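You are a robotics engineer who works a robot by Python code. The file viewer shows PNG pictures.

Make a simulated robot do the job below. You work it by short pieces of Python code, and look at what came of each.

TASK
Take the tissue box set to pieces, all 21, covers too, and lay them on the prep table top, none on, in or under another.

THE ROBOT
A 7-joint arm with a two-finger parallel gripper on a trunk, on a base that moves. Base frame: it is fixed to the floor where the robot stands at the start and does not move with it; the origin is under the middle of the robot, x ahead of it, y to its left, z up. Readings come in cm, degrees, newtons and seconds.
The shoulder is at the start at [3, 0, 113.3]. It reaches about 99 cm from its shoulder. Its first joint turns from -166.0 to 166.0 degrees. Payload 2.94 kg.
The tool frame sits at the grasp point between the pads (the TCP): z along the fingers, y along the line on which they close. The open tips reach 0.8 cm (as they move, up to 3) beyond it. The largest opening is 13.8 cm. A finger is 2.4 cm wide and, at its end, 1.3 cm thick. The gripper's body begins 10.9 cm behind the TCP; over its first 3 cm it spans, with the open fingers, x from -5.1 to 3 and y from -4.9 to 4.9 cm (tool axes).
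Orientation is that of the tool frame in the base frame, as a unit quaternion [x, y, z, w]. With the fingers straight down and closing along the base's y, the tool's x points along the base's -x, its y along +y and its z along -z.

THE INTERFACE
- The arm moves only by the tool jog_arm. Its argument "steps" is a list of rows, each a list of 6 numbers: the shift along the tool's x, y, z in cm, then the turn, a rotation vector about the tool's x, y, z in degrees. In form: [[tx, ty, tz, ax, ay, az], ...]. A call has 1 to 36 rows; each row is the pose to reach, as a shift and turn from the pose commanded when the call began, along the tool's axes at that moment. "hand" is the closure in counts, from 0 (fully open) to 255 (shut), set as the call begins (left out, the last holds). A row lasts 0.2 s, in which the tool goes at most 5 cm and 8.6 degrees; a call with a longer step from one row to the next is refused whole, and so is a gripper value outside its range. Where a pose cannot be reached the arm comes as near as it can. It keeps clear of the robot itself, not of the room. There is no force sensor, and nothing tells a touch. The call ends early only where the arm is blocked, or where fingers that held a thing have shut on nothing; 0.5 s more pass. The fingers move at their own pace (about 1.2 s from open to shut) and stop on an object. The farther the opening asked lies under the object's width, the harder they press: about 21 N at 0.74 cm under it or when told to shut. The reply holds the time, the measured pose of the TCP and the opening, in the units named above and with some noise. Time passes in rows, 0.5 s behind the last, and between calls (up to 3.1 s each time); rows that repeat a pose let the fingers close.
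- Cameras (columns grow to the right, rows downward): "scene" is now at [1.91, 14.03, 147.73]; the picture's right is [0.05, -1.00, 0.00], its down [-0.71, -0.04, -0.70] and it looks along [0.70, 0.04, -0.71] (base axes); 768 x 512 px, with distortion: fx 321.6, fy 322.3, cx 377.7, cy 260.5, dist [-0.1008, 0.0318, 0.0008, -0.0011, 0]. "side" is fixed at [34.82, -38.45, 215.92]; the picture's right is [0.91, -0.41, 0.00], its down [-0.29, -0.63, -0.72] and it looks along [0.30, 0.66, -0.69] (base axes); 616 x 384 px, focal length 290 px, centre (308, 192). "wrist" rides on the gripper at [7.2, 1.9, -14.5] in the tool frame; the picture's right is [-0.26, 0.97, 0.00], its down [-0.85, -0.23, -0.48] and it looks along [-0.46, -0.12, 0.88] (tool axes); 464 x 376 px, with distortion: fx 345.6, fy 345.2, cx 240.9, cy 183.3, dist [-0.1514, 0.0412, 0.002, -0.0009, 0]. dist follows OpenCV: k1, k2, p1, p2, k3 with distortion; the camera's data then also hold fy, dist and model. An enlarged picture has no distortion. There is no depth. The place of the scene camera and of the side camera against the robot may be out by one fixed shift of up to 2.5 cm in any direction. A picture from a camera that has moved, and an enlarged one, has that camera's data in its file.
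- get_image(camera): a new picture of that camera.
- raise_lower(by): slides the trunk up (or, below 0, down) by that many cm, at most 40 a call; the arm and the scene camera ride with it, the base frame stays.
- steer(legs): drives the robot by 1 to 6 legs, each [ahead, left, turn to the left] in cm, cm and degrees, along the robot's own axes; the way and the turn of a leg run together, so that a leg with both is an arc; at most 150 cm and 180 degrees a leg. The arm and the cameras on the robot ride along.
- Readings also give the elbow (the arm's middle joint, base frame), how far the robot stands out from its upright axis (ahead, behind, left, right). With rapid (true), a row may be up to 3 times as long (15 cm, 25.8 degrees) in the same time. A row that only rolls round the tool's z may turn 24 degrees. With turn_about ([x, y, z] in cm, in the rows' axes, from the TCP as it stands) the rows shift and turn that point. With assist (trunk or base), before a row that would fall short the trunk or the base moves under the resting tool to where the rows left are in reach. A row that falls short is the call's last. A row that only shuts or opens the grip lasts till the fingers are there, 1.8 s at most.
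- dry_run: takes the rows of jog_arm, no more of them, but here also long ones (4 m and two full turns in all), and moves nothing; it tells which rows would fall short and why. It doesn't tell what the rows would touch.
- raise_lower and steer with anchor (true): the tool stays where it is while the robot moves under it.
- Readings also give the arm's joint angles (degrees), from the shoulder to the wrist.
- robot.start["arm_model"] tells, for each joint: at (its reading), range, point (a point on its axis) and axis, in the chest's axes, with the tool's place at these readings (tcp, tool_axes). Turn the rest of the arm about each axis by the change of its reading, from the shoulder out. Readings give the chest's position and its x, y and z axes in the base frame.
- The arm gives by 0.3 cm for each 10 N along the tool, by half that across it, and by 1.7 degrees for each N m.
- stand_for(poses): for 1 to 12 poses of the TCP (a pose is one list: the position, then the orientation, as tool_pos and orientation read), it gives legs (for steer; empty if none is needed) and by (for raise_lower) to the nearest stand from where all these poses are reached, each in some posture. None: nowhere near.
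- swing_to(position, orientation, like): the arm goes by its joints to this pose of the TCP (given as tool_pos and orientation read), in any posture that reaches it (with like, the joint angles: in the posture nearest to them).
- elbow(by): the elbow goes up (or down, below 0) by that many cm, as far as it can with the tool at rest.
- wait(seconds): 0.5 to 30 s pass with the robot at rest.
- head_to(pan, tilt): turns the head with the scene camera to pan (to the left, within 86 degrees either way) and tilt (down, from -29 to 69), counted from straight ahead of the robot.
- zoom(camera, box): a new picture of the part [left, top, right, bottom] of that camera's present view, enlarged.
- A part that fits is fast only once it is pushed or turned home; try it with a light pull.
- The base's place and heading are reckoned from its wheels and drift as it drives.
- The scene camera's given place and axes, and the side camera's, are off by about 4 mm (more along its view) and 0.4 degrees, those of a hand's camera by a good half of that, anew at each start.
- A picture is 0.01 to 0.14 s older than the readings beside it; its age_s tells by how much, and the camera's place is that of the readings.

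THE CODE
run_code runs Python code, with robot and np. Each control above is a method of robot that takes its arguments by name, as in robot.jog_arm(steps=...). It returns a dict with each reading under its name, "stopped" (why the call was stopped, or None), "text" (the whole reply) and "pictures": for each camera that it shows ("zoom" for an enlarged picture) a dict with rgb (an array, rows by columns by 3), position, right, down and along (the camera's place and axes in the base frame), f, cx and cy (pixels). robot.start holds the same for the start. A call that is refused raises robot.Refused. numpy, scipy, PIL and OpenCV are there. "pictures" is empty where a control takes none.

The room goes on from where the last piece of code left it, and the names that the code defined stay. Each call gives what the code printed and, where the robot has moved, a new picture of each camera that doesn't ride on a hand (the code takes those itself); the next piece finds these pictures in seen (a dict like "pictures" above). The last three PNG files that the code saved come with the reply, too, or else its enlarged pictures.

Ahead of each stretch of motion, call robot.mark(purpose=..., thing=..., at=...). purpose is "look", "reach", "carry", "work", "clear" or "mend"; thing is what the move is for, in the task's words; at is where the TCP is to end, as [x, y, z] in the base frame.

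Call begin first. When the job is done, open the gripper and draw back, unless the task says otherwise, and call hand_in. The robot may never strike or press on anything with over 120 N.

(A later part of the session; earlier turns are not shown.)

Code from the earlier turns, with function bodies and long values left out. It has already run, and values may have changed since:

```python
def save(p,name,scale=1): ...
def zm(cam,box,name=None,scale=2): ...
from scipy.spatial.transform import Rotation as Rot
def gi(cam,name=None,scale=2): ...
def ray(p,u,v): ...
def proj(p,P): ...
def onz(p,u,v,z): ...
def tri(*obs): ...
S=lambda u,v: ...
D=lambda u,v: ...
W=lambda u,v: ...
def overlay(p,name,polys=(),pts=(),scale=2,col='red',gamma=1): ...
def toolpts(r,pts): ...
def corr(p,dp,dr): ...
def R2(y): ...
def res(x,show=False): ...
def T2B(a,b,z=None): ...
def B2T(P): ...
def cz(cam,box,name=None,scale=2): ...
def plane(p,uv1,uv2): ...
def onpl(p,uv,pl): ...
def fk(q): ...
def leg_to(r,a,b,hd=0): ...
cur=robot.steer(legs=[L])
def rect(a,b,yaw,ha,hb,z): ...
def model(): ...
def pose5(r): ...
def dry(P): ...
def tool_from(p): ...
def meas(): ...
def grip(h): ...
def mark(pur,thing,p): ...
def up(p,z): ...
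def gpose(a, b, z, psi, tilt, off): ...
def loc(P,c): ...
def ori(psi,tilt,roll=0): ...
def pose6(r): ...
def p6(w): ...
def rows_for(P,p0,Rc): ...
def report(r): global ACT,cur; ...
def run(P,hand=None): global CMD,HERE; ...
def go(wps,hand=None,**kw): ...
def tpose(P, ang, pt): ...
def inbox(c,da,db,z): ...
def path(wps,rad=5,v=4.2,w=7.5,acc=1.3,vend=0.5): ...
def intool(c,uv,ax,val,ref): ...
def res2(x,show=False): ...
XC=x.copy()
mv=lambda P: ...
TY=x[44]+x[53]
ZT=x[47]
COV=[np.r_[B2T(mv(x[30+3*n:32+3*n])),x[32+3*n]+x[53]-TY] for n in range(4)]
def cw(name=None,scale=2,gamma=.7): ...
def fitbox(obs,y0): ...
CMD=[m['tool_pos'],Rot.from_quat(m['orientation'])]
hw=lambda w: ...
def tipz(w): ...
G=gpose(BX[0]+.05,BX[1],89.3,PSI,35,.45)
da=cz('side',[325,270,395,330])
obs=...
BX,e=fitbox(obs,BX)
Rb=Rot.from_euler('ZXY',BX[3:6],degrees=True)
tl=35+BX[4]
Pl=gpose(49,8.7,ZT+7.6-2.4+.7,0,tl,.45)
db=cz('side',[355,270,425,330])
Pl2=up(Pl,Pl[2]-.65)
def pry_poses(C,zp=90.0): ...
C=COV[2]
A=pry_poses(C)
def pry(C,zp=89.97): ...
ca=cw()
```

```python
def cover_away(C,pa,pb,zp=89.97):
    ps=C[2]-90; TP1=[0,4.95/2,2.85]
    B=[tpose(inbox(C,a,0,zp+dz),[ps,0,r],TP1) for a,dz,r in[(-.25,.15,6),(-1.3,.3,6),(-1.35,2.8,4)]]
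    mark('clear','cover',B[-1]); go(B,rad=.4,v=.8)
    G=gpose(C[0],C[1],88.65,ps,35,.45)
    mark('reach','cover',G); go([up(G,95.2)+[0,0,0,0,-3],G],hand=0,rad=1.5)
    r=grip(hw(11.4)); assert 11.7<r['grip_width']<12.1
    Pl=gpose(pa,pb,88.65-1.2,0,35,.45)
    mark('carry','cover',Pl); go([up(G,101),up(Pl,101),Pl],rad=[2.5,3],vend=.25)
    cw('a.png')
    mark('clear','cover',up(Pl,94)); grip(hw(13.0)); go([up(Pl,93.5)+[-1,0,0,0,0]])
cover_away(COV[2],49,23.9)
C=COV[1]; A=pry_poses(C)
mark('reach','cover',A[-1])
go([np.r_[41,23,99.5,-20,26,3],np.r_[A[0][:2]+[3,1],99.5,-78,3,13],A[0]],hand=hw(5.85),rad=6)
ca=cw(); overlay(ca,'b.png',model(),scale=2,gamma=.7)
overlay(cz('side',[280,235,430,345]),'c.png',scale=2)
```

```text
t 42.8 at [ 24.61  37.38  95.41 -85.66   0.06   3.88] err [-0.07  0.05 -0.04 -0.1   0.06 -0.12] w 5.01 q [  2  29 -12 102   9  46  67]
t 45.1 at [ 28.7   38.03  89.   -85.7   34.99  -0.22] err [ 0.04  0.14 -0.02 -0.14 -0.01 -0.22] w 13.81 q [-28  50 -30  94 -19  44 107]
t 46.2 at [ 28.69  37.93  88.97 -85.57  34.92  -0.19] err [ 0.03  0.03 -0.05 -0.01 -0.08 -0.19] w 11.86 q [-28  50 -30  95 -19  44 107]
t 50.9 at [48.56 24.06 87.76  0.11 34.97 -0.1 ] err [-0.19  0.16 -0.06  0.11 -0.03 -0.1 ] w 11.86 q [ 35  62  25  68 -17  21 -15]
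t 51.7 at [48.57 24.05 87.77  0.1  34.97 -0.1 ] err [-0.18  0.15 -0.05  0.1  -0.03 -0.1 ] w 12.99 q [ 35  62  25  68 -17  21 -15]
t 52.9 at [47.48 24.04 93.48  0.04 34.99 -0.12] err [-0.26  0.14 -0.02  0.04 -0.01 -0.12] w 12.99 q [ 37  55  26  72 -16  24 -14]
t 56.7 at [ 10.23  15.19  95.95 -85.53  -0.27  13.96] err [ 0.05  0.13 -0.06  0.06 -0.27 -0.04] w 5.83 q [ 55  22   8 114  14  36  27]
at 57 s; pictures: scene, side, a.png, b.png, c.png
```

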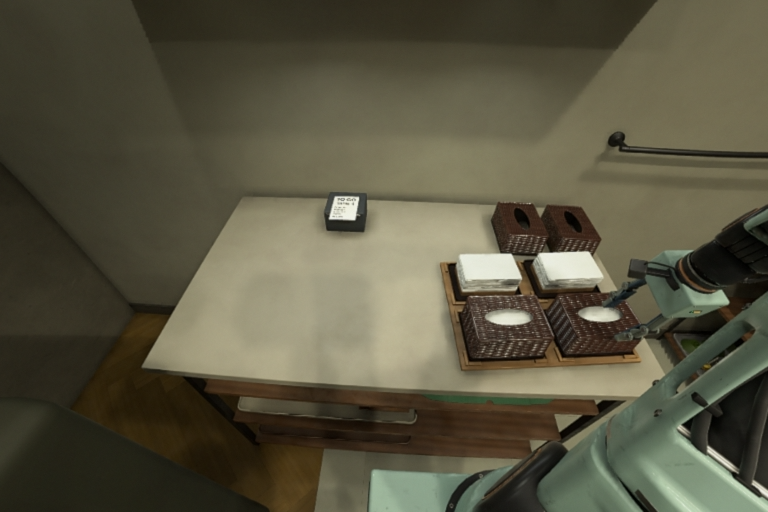

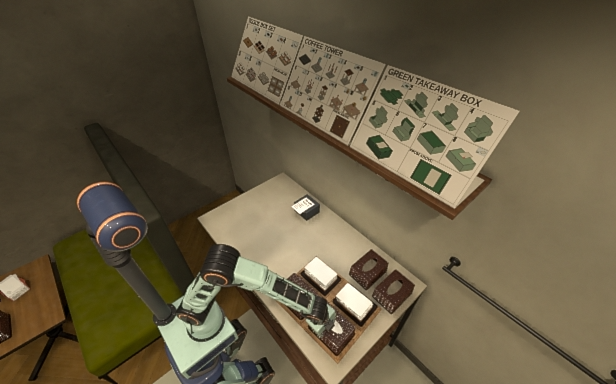

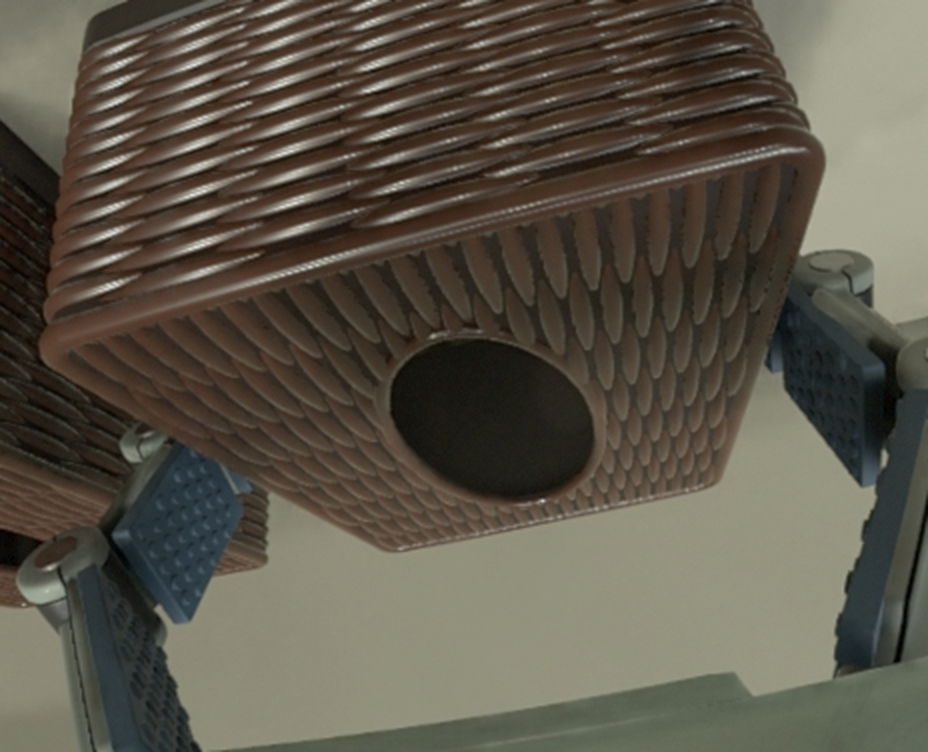

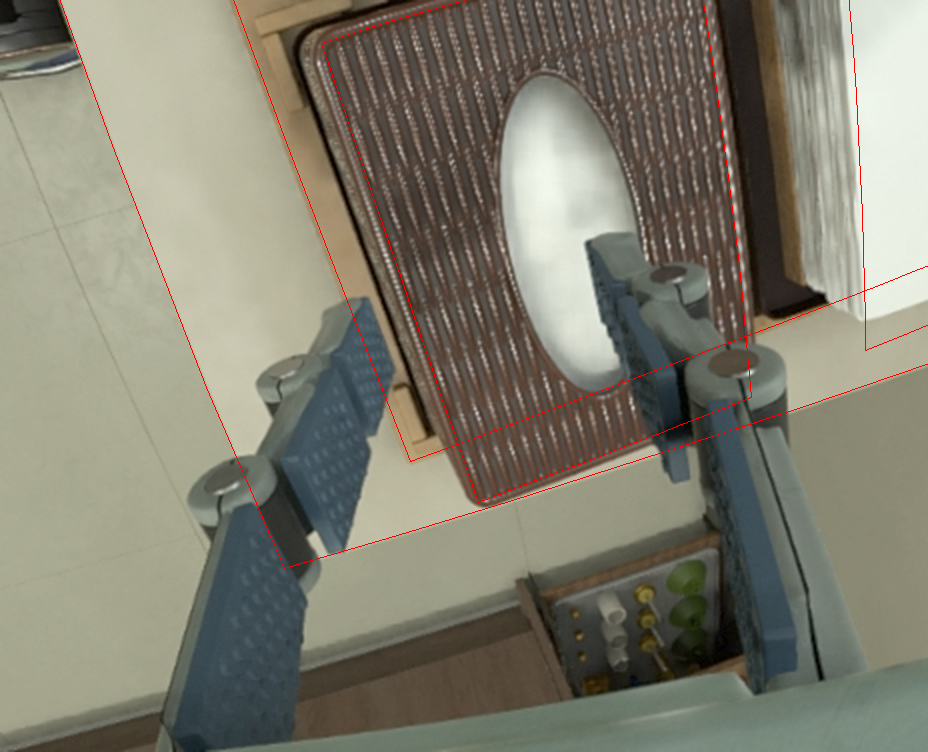

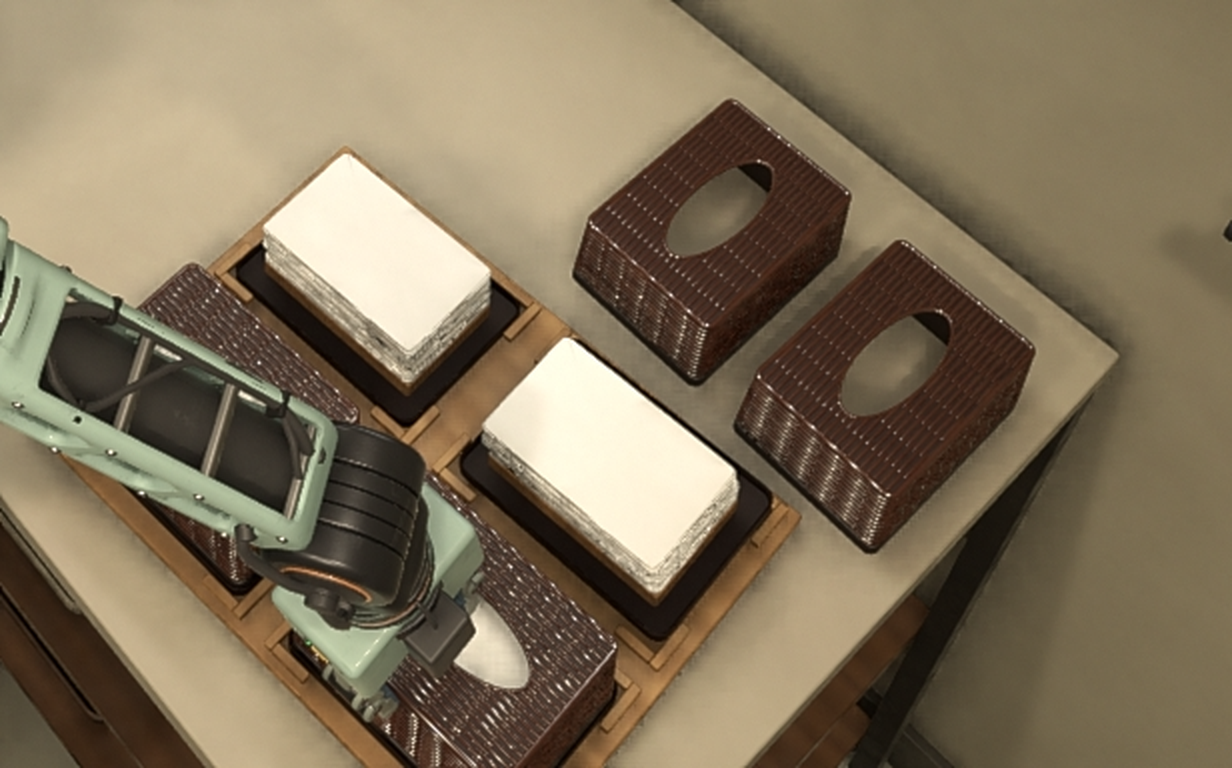

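```python
s5=cz('scene',[440,235,620,320]); overlay(s5,'c.png',scale=2,gamma=.8)
d5=cz('side',[280,235,430,345])
pry(C)
ca=cw(); overlay(ca,'a.png',[rect(*C,XC[27],XC[28],XC[29])],scale=1.5,gamma=.7)
overlay(cz('scene',[535,280,665,375]),'b.png',scale=1.2,gamma=.55)
```

```text
t 58.3 at [ 10.82  15.12  91.89 -85.4   -0.06  14.41] err [ 0.14  0.02  0.51  0.2  -0.06  0.41] w 5.95 q [ 55  27   8 115  15  30  25]
t 59.7 at [ 11.45  15.18  92.56 -85.71   0.15   5.95] err [-0.03  0.02  0.87 -0.11  0.15  0.95] w 5.15 q [ 44  29   1 109   6  38  38]
at 60 s; pictures: scene, side, c.png, a.png, b.png
```

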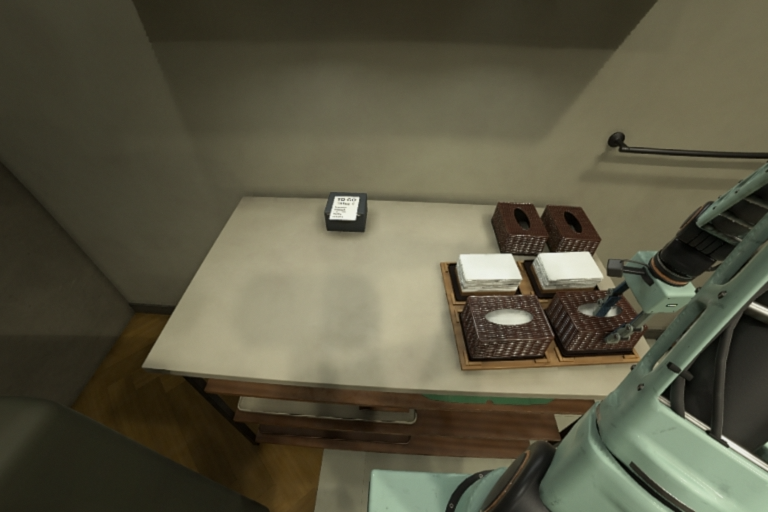

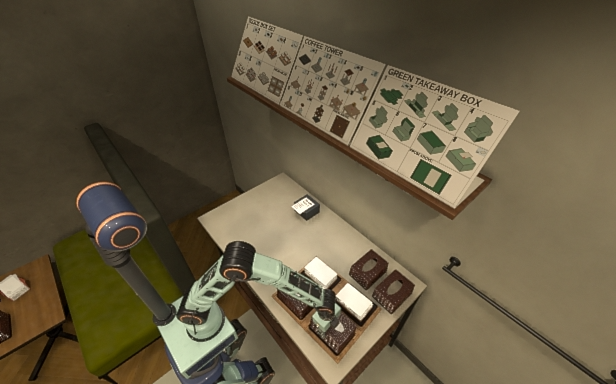

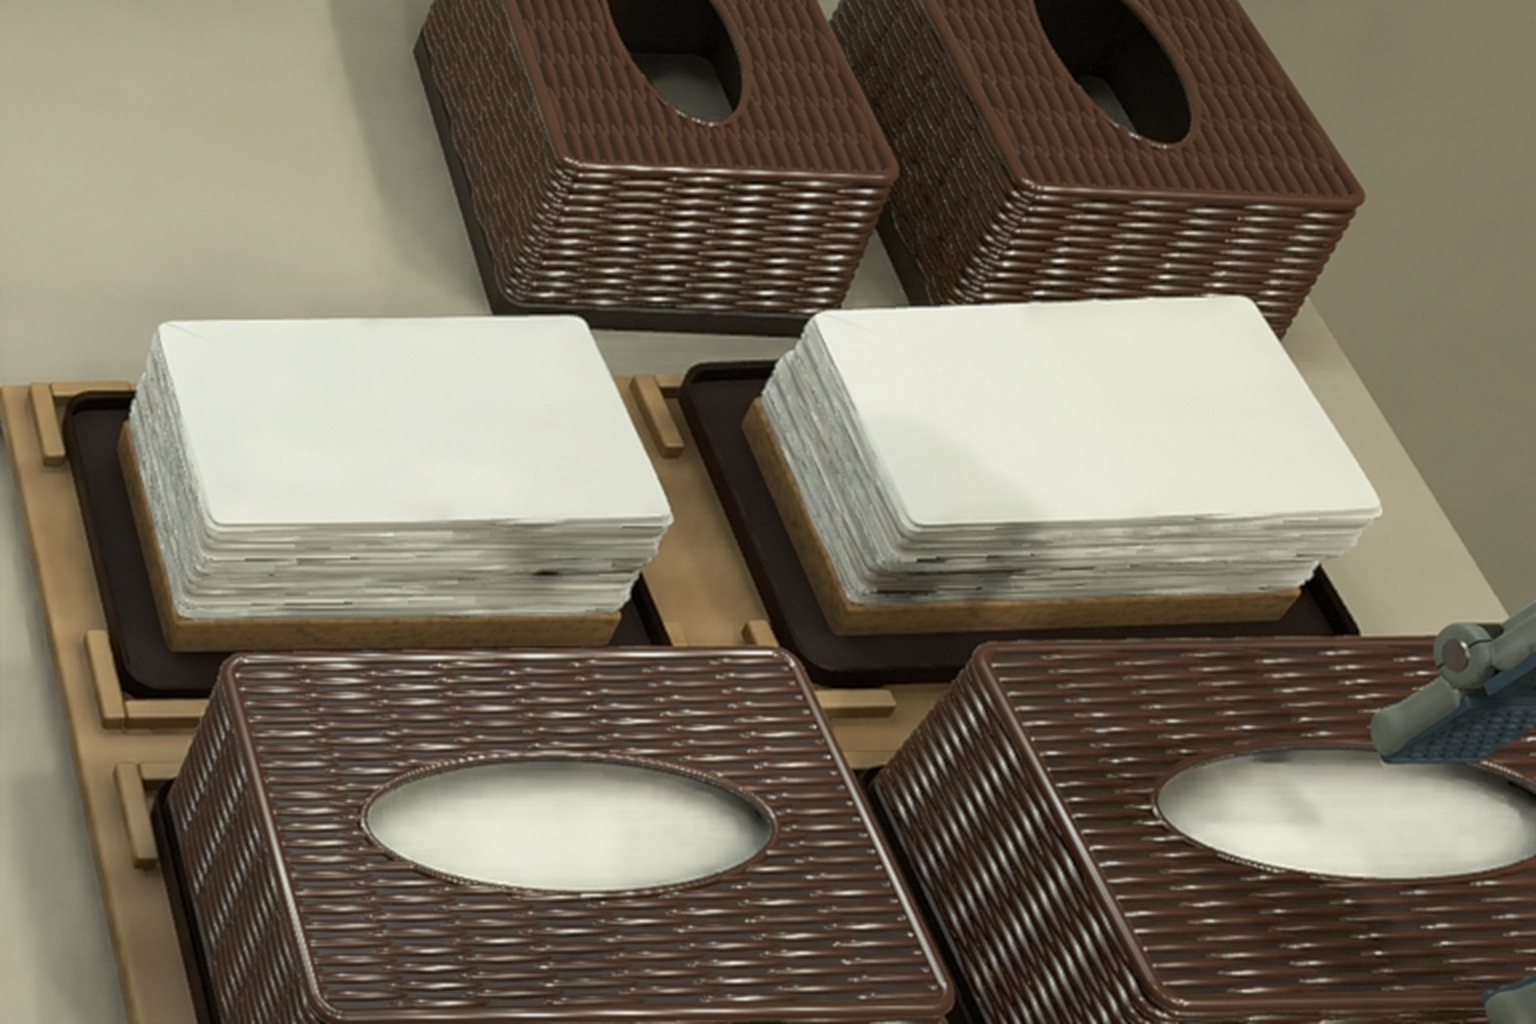

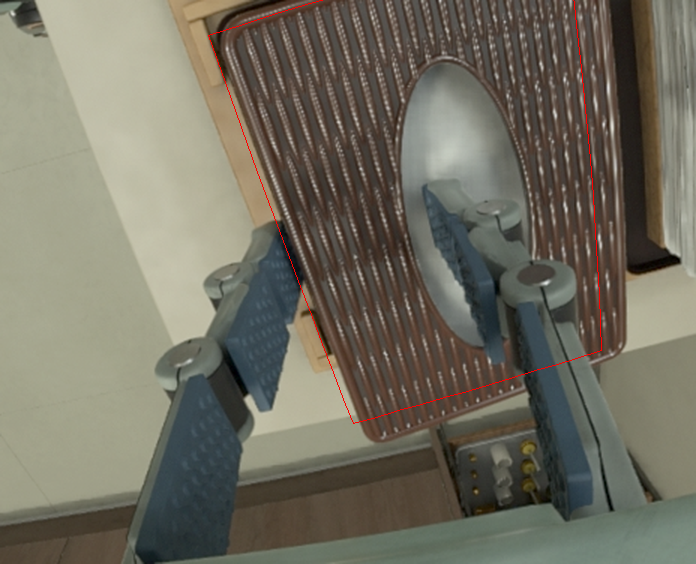

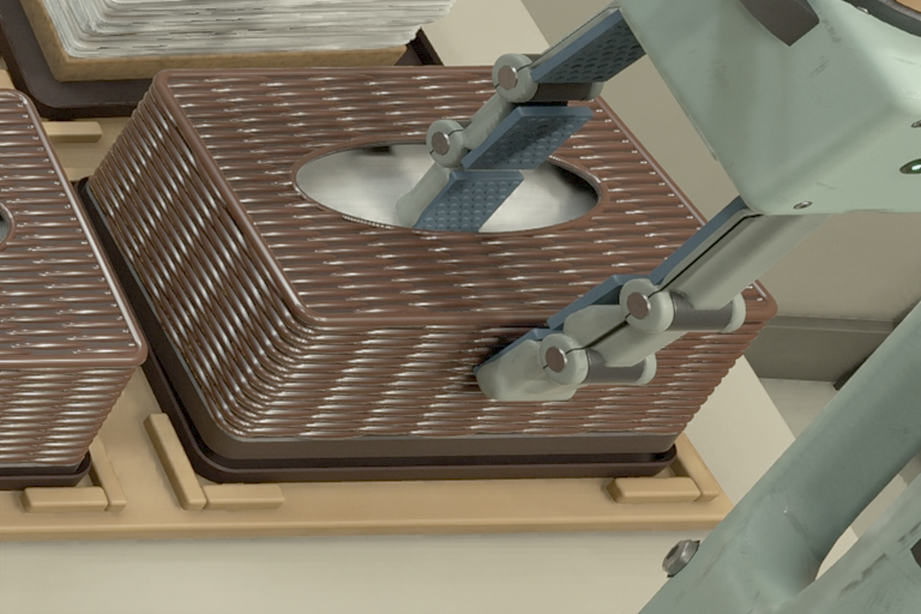

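```python
print('pack',[loc(onz(s5,u/2,v/2,89.97),COV[2]) for u,v in[(157,322),(584,316),(674,519),(212,524)]])
print('tri',[loc(tri((s5,u/2,v/2),(d5,u2/2,v2/2))[0],COV[2]) for u,v,u2,v2 in[(161,324,346,153),(581,318,489,268),(670,517,410,349),(216,522,264,226),(621,615,409,388)]])
for z in(84.6,85,85.3): print('riser',[loc(onz(s5,u/2,v/2,z),COV[2]) for u,v in[(124,425),(621,615),(174,621)]])
print('riser bottom',loc(onz(s5,170/2,651/2,83.3),COV[2]))
cover_away(COV[1],50,39.1)
C=COV[0]; A=pry_poses(C)
mark('reach','cover',A[-1])
go([np.r_[41,39,99.5,-20,26,3],np.r_[A[0][:2]+[3,1],99.5,-78,3,13],A[0]],hand=hw(5.85),rad=6)
ca=cw(); overlay(ca,'b.png',model(),scale=2,gamma=.7)
```

```text
pack [array([ 3.87,  6.83, 89.97]), array([ 3.93, -6.91, 89.97]), array([-4.69, -6.92, 89.97]), array([-4.67,  6.85, 89.97])]
tri [array([ 3.83,  6.72, 89.94]), array([ 3.94, -6.8 , 89.93]), array([-4.39, -6.92, 89.8 ]), array([-4.6 ,  6.71, 89.98]), array([-4.32, -7.09, 84.86])]
riser [array([ 4.38,  6.88, 84.6 ]), array([-4.02, -7.23, 84.6 ]), array([-4.04,  6.85, 84.6 ])]
riser [array([ 4.  ,  7.01, 85.  ]), array([-4.34, -7.  , 85.  ]), array([-4.36,  6.99, 85.  ])]
riser [array([ 3.73,  7.12, 85.3 ]), array([-4.58, -6.83, 85.3 ]), array([-4.6 ,  7.09, 85.3 ])]
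riser bottom [-4.22  6.77 83.3 ]
t 61.3 at [ 10.35  15.06  95.45 -85.7    0.15   4.18] err [-0.08 -0.02  0.01 -0.1   0.15  0.18] w 4.97 q [ 43  26  -1 108   5  43  39]
t 63.5 at [ 14.37  15.8   89.03 -85.7   35.13  -0.05] err [-0.04  0.16  0.01 -0.1   0.13 -0.05] w 13.81 q [ -9  40 -37 120 -40  15 106]
t 64.7 at [ 14.34  15.81  89.07 -85.71  35.14   0.07] err [-0.08  0.16  0.05 -0.11  0.14  0.07] w 11.83 q [ -9  40 -37 120 -40  15 106]
t 69.6 at [49.68 39.04 87.76  0.01 34.94 -0.  ] err [-0.06 -0.06 -0.06  0.01 -0.06 -0.  ] w 11.83 q [ 18  57  18  76 -30  15  14]
t 70.1 at [49.7  39.06 87.78  0.02 34.95 -0.  ] err [-0.04 -0.04 -0.03  0.02 -0.05 -0.  ] w 12.97 q [ 18  57  18  76 -30  15  14]
t 71.4 at [48.52 39.08 93.44 -0.02 34.91 -0.08] err [-0.22 -0.02 -0.06 -0.02 -0.09 -0.08] w 12.97 q [ 20  50  20  80 -28  19  13]
t 75.3 at [  8.32  35.84  95.97 -85.43  -0.05  13.92] err [-0.21 -0.17 -0.04  0.04 -0.05 -0.08] w 5.87 q [ 27   5   4 140  15  24  50]
at 75 s; pictures: scene, side, a.png, b.png
```

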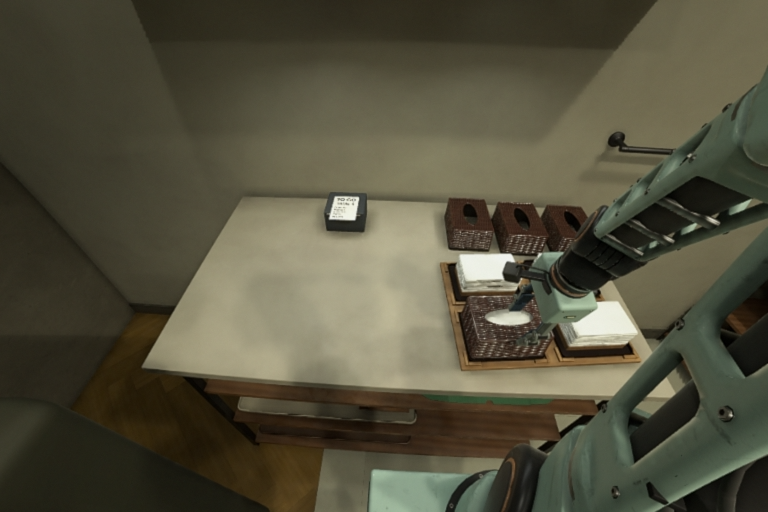

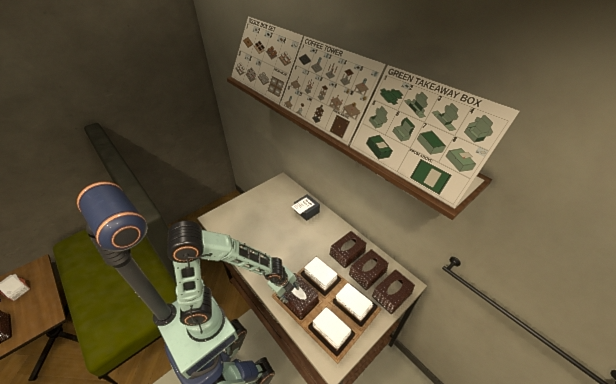

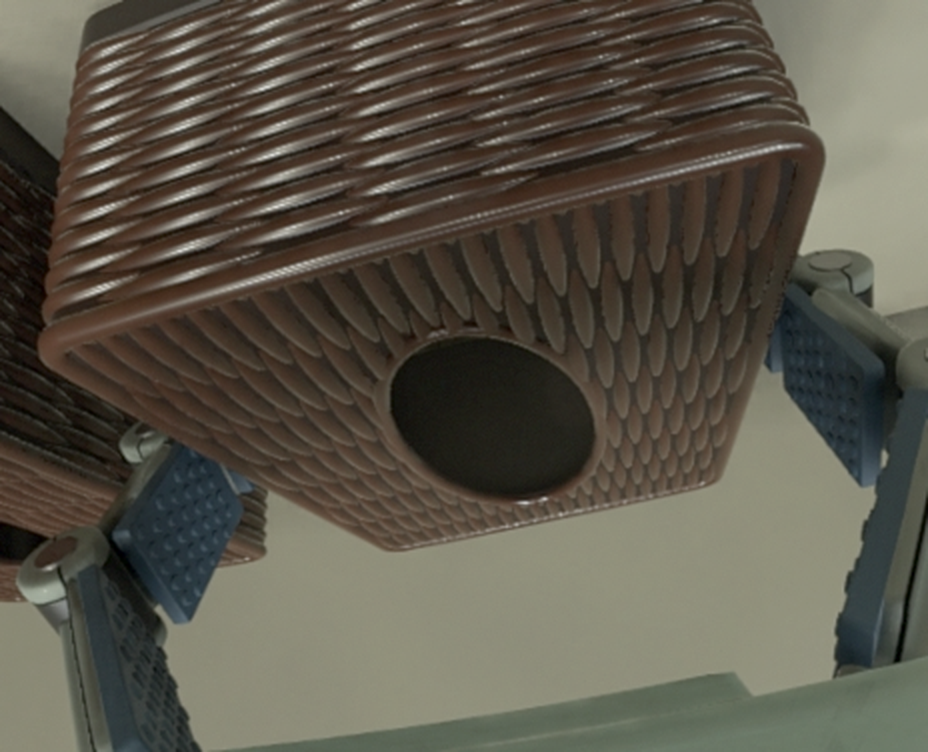

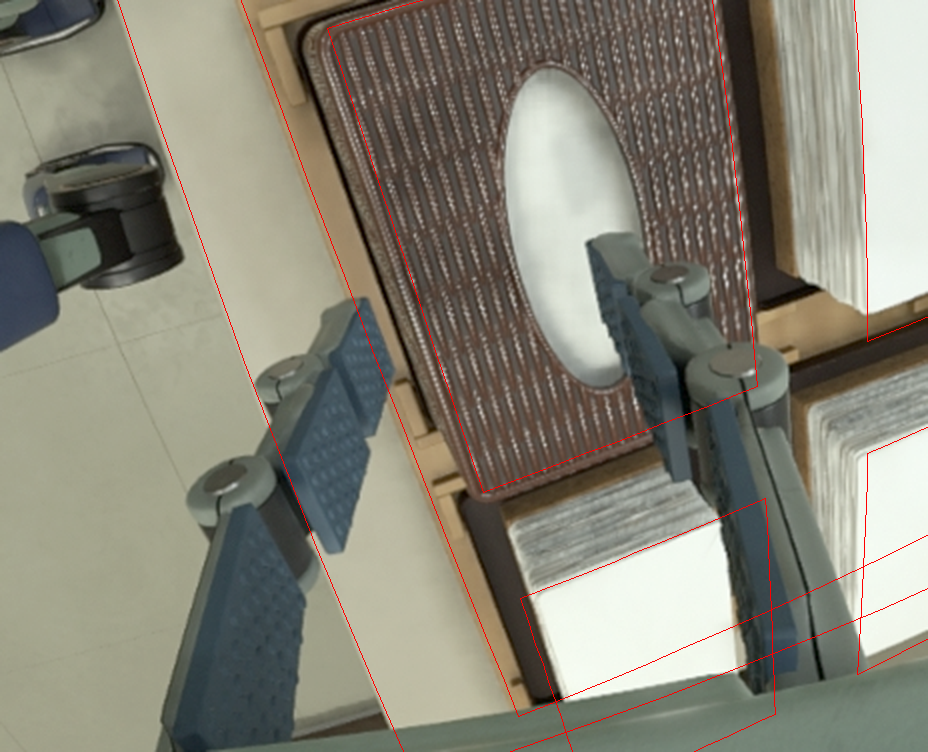

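```python
pry(C)
ca=cw(); overlay(ca,'a.png',[rect(*C,XC[27],XC[28],XC[29])],scale=1.5,gamma=.7)
overlay(cz('scene',[445,285,575,380]),'b.png',scale=1.2,gamma=.55)
G=gpose(C[0],C[1],88.65,C[2]-90,35,.45); Pl=gpose(55.3,54.3,87.45,0,35,.45)
print(robot.dry_run(steps=rows_for([p6(q) for q in [up(G,95),G,up(G,101),up(Pl,101),Pl]],*CMD))['text'])
```

```text
t 76.8 at [  9.2   36.02  91.73 -85.24   0.1   14.67] err [ 0.18 -0.03  0.35  0.23  0.1   0.67] w 6.02 q [ 29  12   7 141  20  15  44]
t 78.2 at [  9.89  36.08  92.34 -85.38   0.29   6.3 ] err [ 0.07 -0.04  0.65  0.1   0.29  1.3 ] w 5.27 q [ 18  15   0 133   5  26  62]
every row is in reach
at 78 s; pictures: scene, side, a.png, b.png
```

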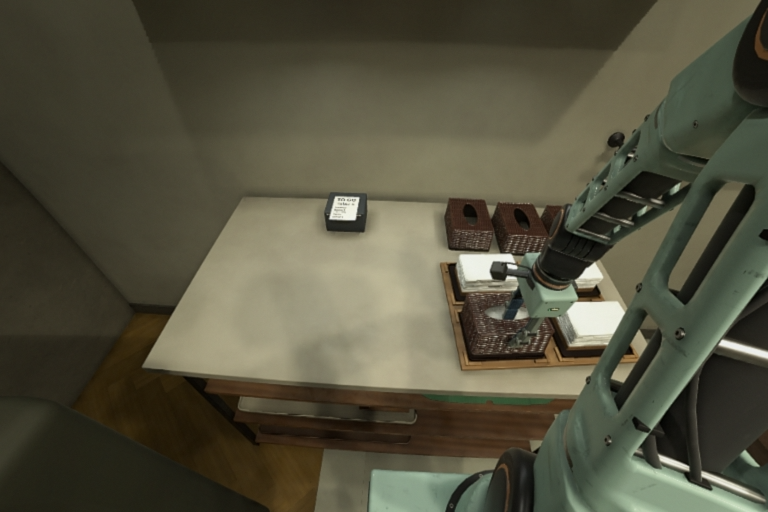

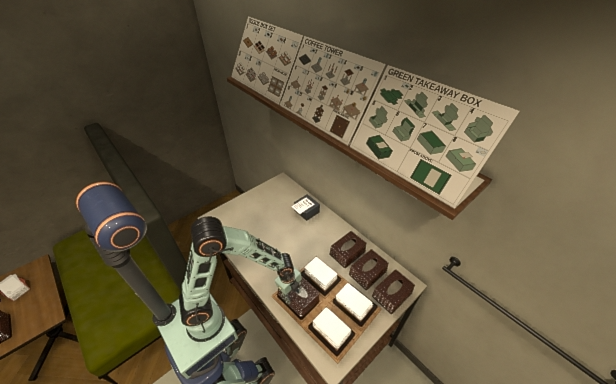

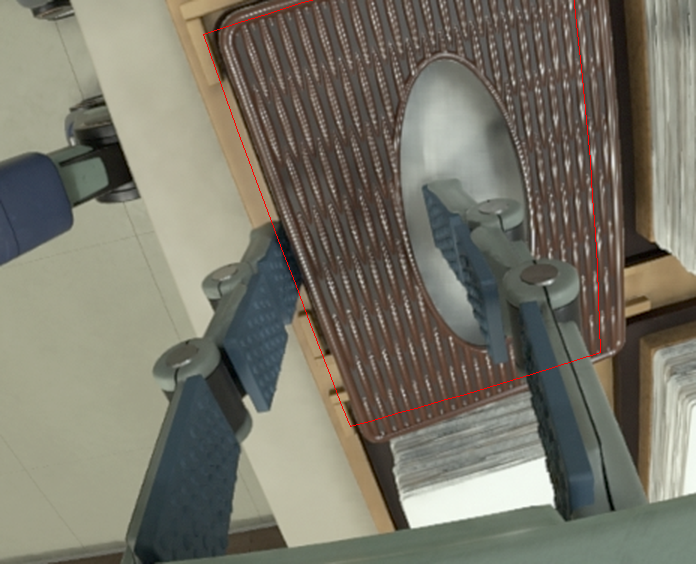

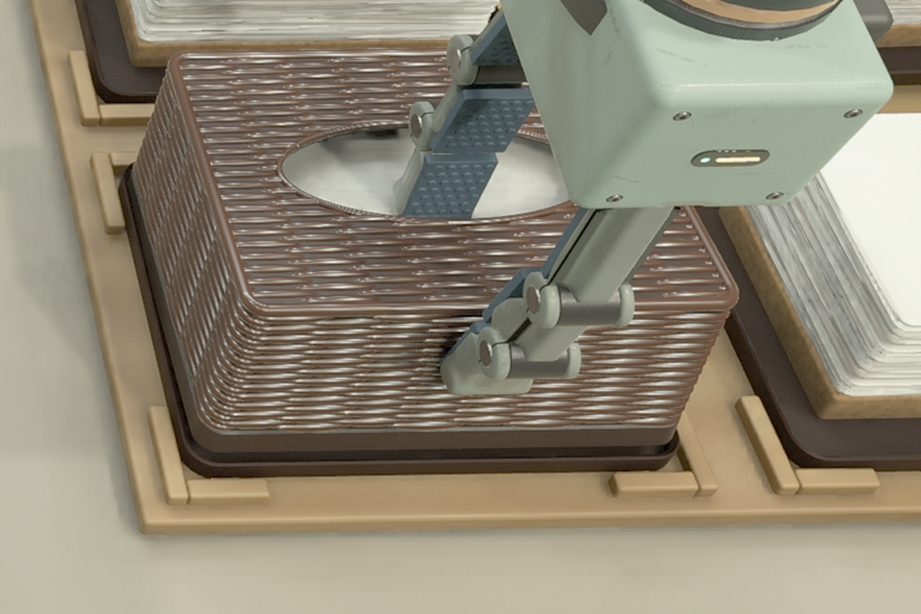

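```python
cover_away(COV[0],55.3,54.3)
d6=cz('side',[262,225,432,365]); overlay(d6,'c.png',scale=2.5)
print(cur['text'])
```

```text
t 79.8 at [  8.7   36.07  95.48 -85.41   0.34   4.11] err [-0.07  0.04  0.04  0.06  0.34  0.11] w 5.01 q [ 17  10  -2 132   3  34  65]
t 82.4 at [ 12.79  36.75  88.78 -85.68  35.2   -0.23] err [ 0.03  0.14 -0.23 -0.21  0.2  -0.23] w 13.75 q [-21  32 -14 128 -51  36 141]
t 83.5 at [ 12.8   36.74  88.83 -85.69  35.19  -0.15] err [ 0.05  0.13 -0.19 -0.22  0.19 -0.15] w 11.89 q [-21  32 -14 128 -52  36 141]
t 88.4 at [54.97 54.49 87.76  0.07 35.02 -0.02] err [-0.07  0.19 -0.06  0.07  0.02 -0.02] w 11.89 q [  3  65  19  59 -42  26  34]
t 88.9 at [54.99 54.5  87.78  0.07 35.03 -0.04] err [-0.05  0.2  -0.04  0.07  0.03 -0.04] w 12.98 q [  3  65  19  59 -42  26  34]
t 90.2 at [53.94 54.4  93.43  0.13 35.01 -0.07] err [-0.1   0.1  -0.07  0.13  0.01 -0.07] w 12.98 q [  4  58  21  63 -40  30  32]
clock: 90.2
tool_pos: [89.71, 51.92, 93.36]
orientation: [-0.138, 0.943, 0.043, 0.298]
grip_width: 12.98
joint angles: [3.9, 58.5, 20.7, 62.8, -40.3, 29.7, 32.0]
elbow: [47.21, 30.01, 129.34]
joints allow a turn about the tool's z of: [190.0, -210.0]
trunk travel left (down, up): [-35.3, 10.1]
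robot x, y, heading: [12.86, 21.0, 17.3]
stands out: [84.0, 28.3, 28.3, 28.3]
chest position: [12.95, 20.96, 113.38]
chest axes: [[0.9562, 0.2928, -0.0001], [-0.2928, 0.9562, 0.0], [0.0001, 0.0, 1.0]]
head pan, tilt: [3.1, 45.5]
at 90 s; pictures: scene, side, a.png, c.png
```

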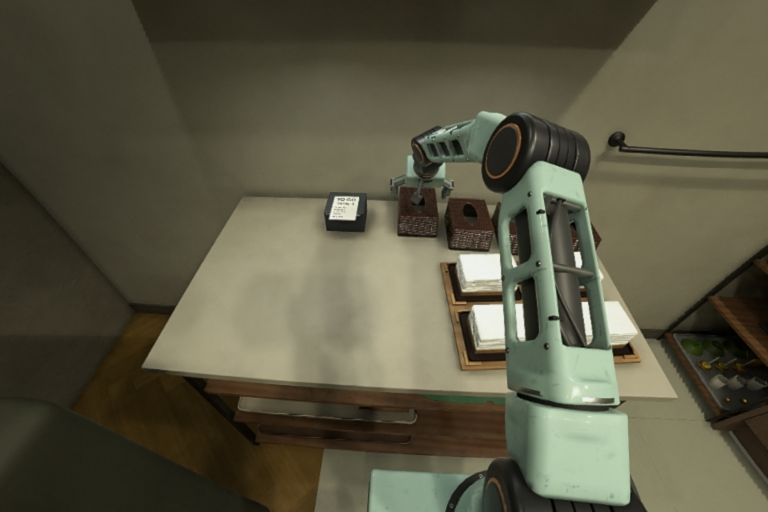

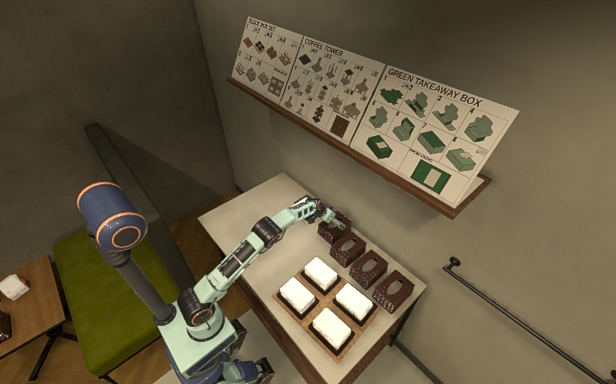

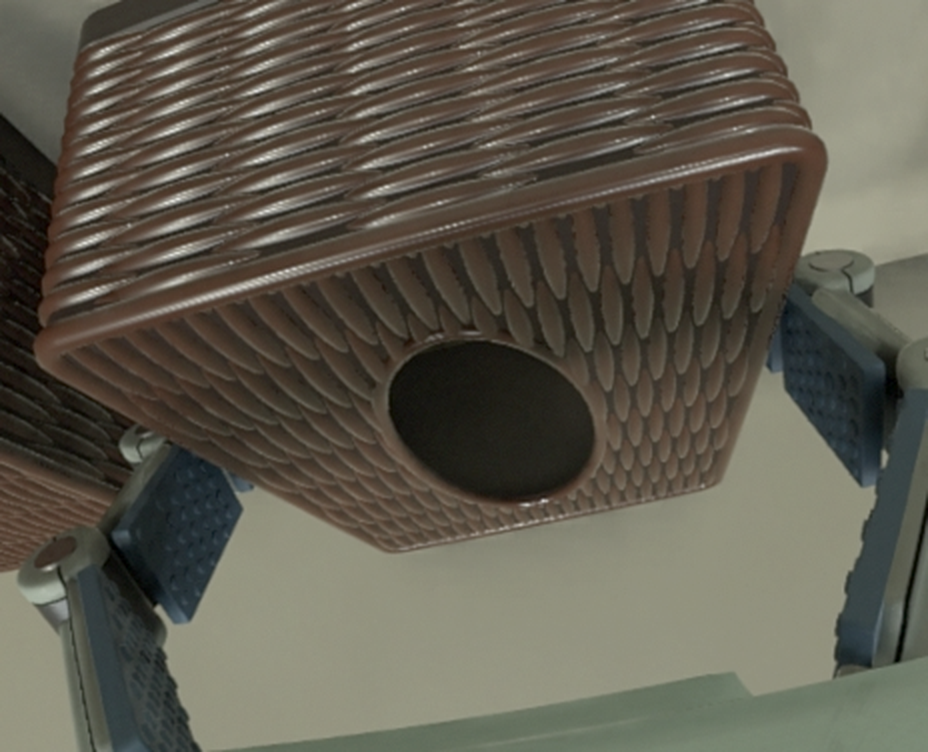

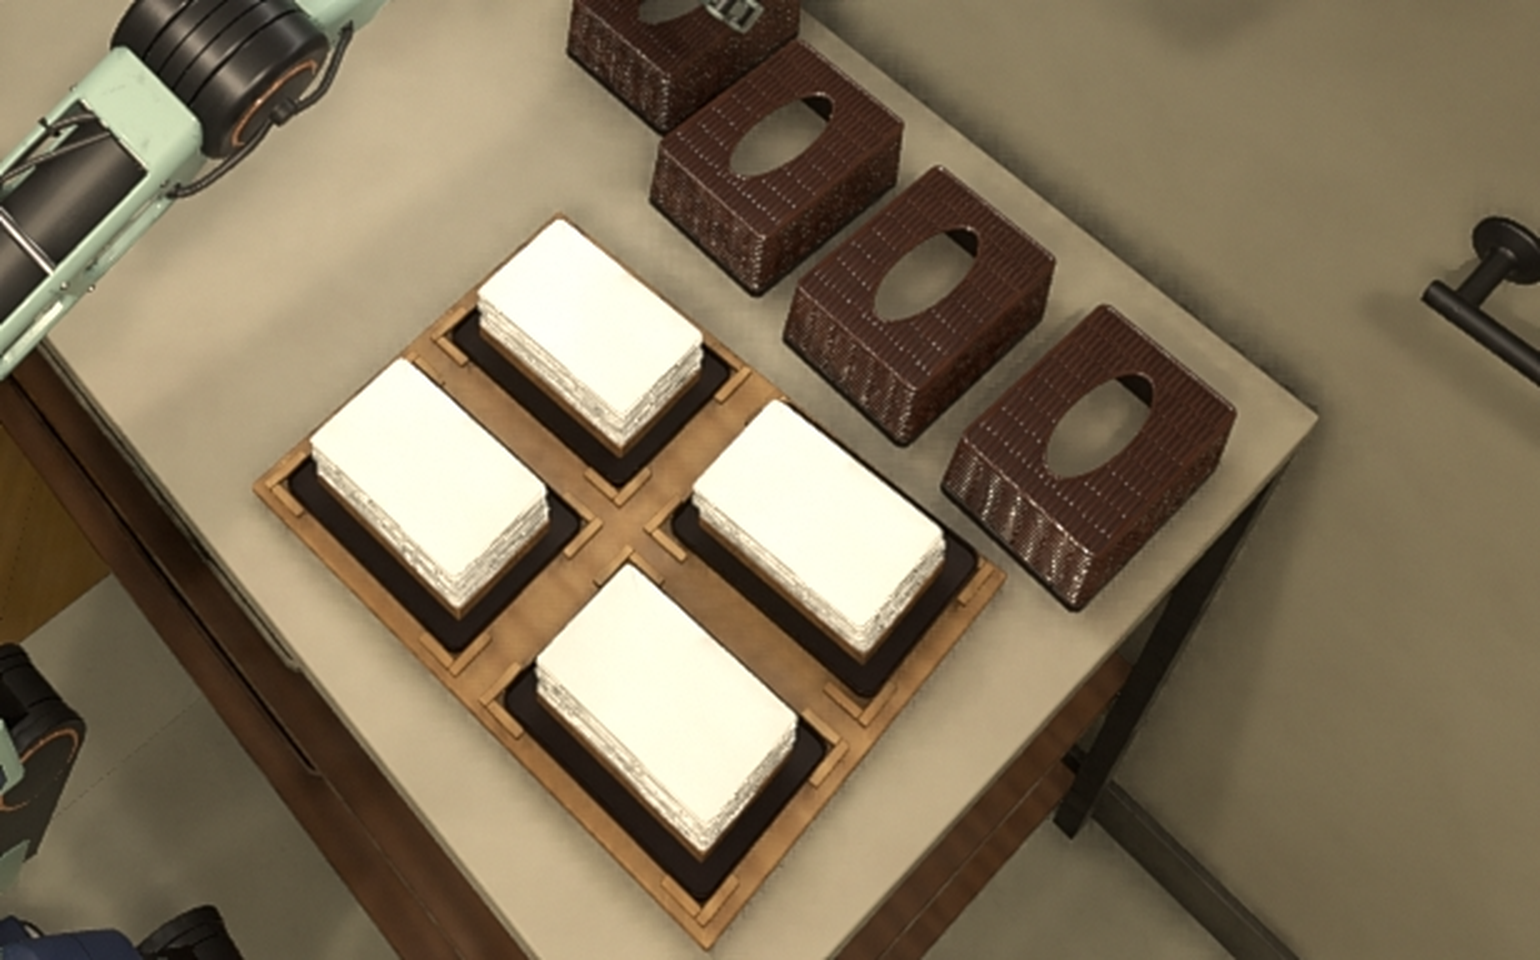

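```python
def rectfit(c,uvs,z,s):
    Q=np.array([B2T(onz(c,u/s,v/s,z))[:2] for u,v in uvs]); ce=Q.mean(0)
    lb=(Q[0]+Q[3]-Q[1]-Q[2])/2; la=(Q[0]+Q[1]-Q[2]-Q[3])/2
    return np.r_[ce,np.degrees(np.arctan2(-lb[0],lb[1]))],np.linalg.norm(la).round(2),np.linalg.norm(lb).round(2)
PK=[]
for uvs,z in [([(402,357),(547,489),(453,579),(310,440)],89.97),([(628,563),(797,717),(702,822),(536,660)],89.97),([(561,218),(702,334),(622,413),(477,291)],89.97),([(776,399),(944,531),(860,623),(692,487)],90.7)]:
    f=rectfit(d6,uvs,z,2.5); print(f); PK.append(f[0])
def slab_pose(a,b,zlow,psi,tilt,w=8.6,zc=1.5):
    # lowest fingertip corner at zlow, middle of the pads' touch over (a,b)
    t=np.radians(tilt); q=gpose(a,b,0,psi,tilt,zc); q[2]=zlow+tipz(w)*np.cos(t)+1.2*abs(np.sin(t)); return p6(q)
G=slab_pose(*PK[2][:2],87.8,PK[2][2]-90,38); print(G)
mark('reach','tissue pack',G)
go([np.r_[46,52,98.5,-18,36,0],up(G,97)],hand=hw(10.6),rad=6)
wb=cw(); overlay(wb,'a.png',model()[:3]+[rect(*p,4.3,6.95,89.97) for p in PK],scale=2)
r=robot.steer(legs=[leg_to(cur,-27.6,60.7,cur['robot x, y, heading'][2]-TY)],anchor=True); print(r['text']); report(r)
print(B2T(r['chest position']))
wc=cw(); overlay(wc,'b.png',model()[:3]+[rect(*p,4.3,6.95,89.97) for p in PK],scale=2)
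s7=cz('scene',[170,170,560,400]); overlay(s7,'c.png',model()[:3],scale=2)
```

```text
(array([12.33, 36.24,  4.7 ]), np.float64(8.63), np.float64(13.85))
(array([14.03, 15.28,  4.63]), np.float64(8.63), np.float64(13.65))
(array([28.35, 37.49,  4.82]), np.float64(8.57), np.float64(13.75))
(array([29.4 , 16.77,  6.23]), np.float64(8.73), np.float64(13.54))
[ 28.27  38.41  90.61 -85.18  38.     0.  ]
t 93.7 at [ 28.32  38.29  96.94 -85.37  37.79   0.21] err [ 0.04 -0.11 -0.06 -0.19 -0.21  0.21] w 10.59 q [-20  39 -16  95 -35  55 115]
clock: 97.1
tool_pos: [69.34, 29.36, 96.95]
orientation: [0.531, 0.783, -0.182, 0.268]
grip_width: 10.59
joint angles: [-8.7, 37.8, -20.6, 98.1, -36.8, 44.0, 105.2]
elbow: [35.28, 45.05, 139.81]
trunk travel left (down, up): [-35.3, 10.1]
robot x, y, heading: [9.95, 34.53, 17.1]
stands out: [62.8, 28.3, 28.3, 28.3]
chest position: [9.74, 34.52, 113.23]
chest axes: [[0.9554, 0.2952, -0.0002], [-0.2952, 0.9554, 0.0001], [0.0002, -0.0001, 1.0]]
head pan, tilt: [3.1, 45.5]
t 97.1 at [ 28.2   38.57  96.78 -85.04  37.81   0.07] err [-0.07  0.16 -0.22  0.14 -0.19  0.07] w 10.59 q [ -9  38 -21  98 -37  44 105]
[-27.52  60.68 113.23]
at 97 s; pictures: scene, side, a.png, b.png, c.png
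```

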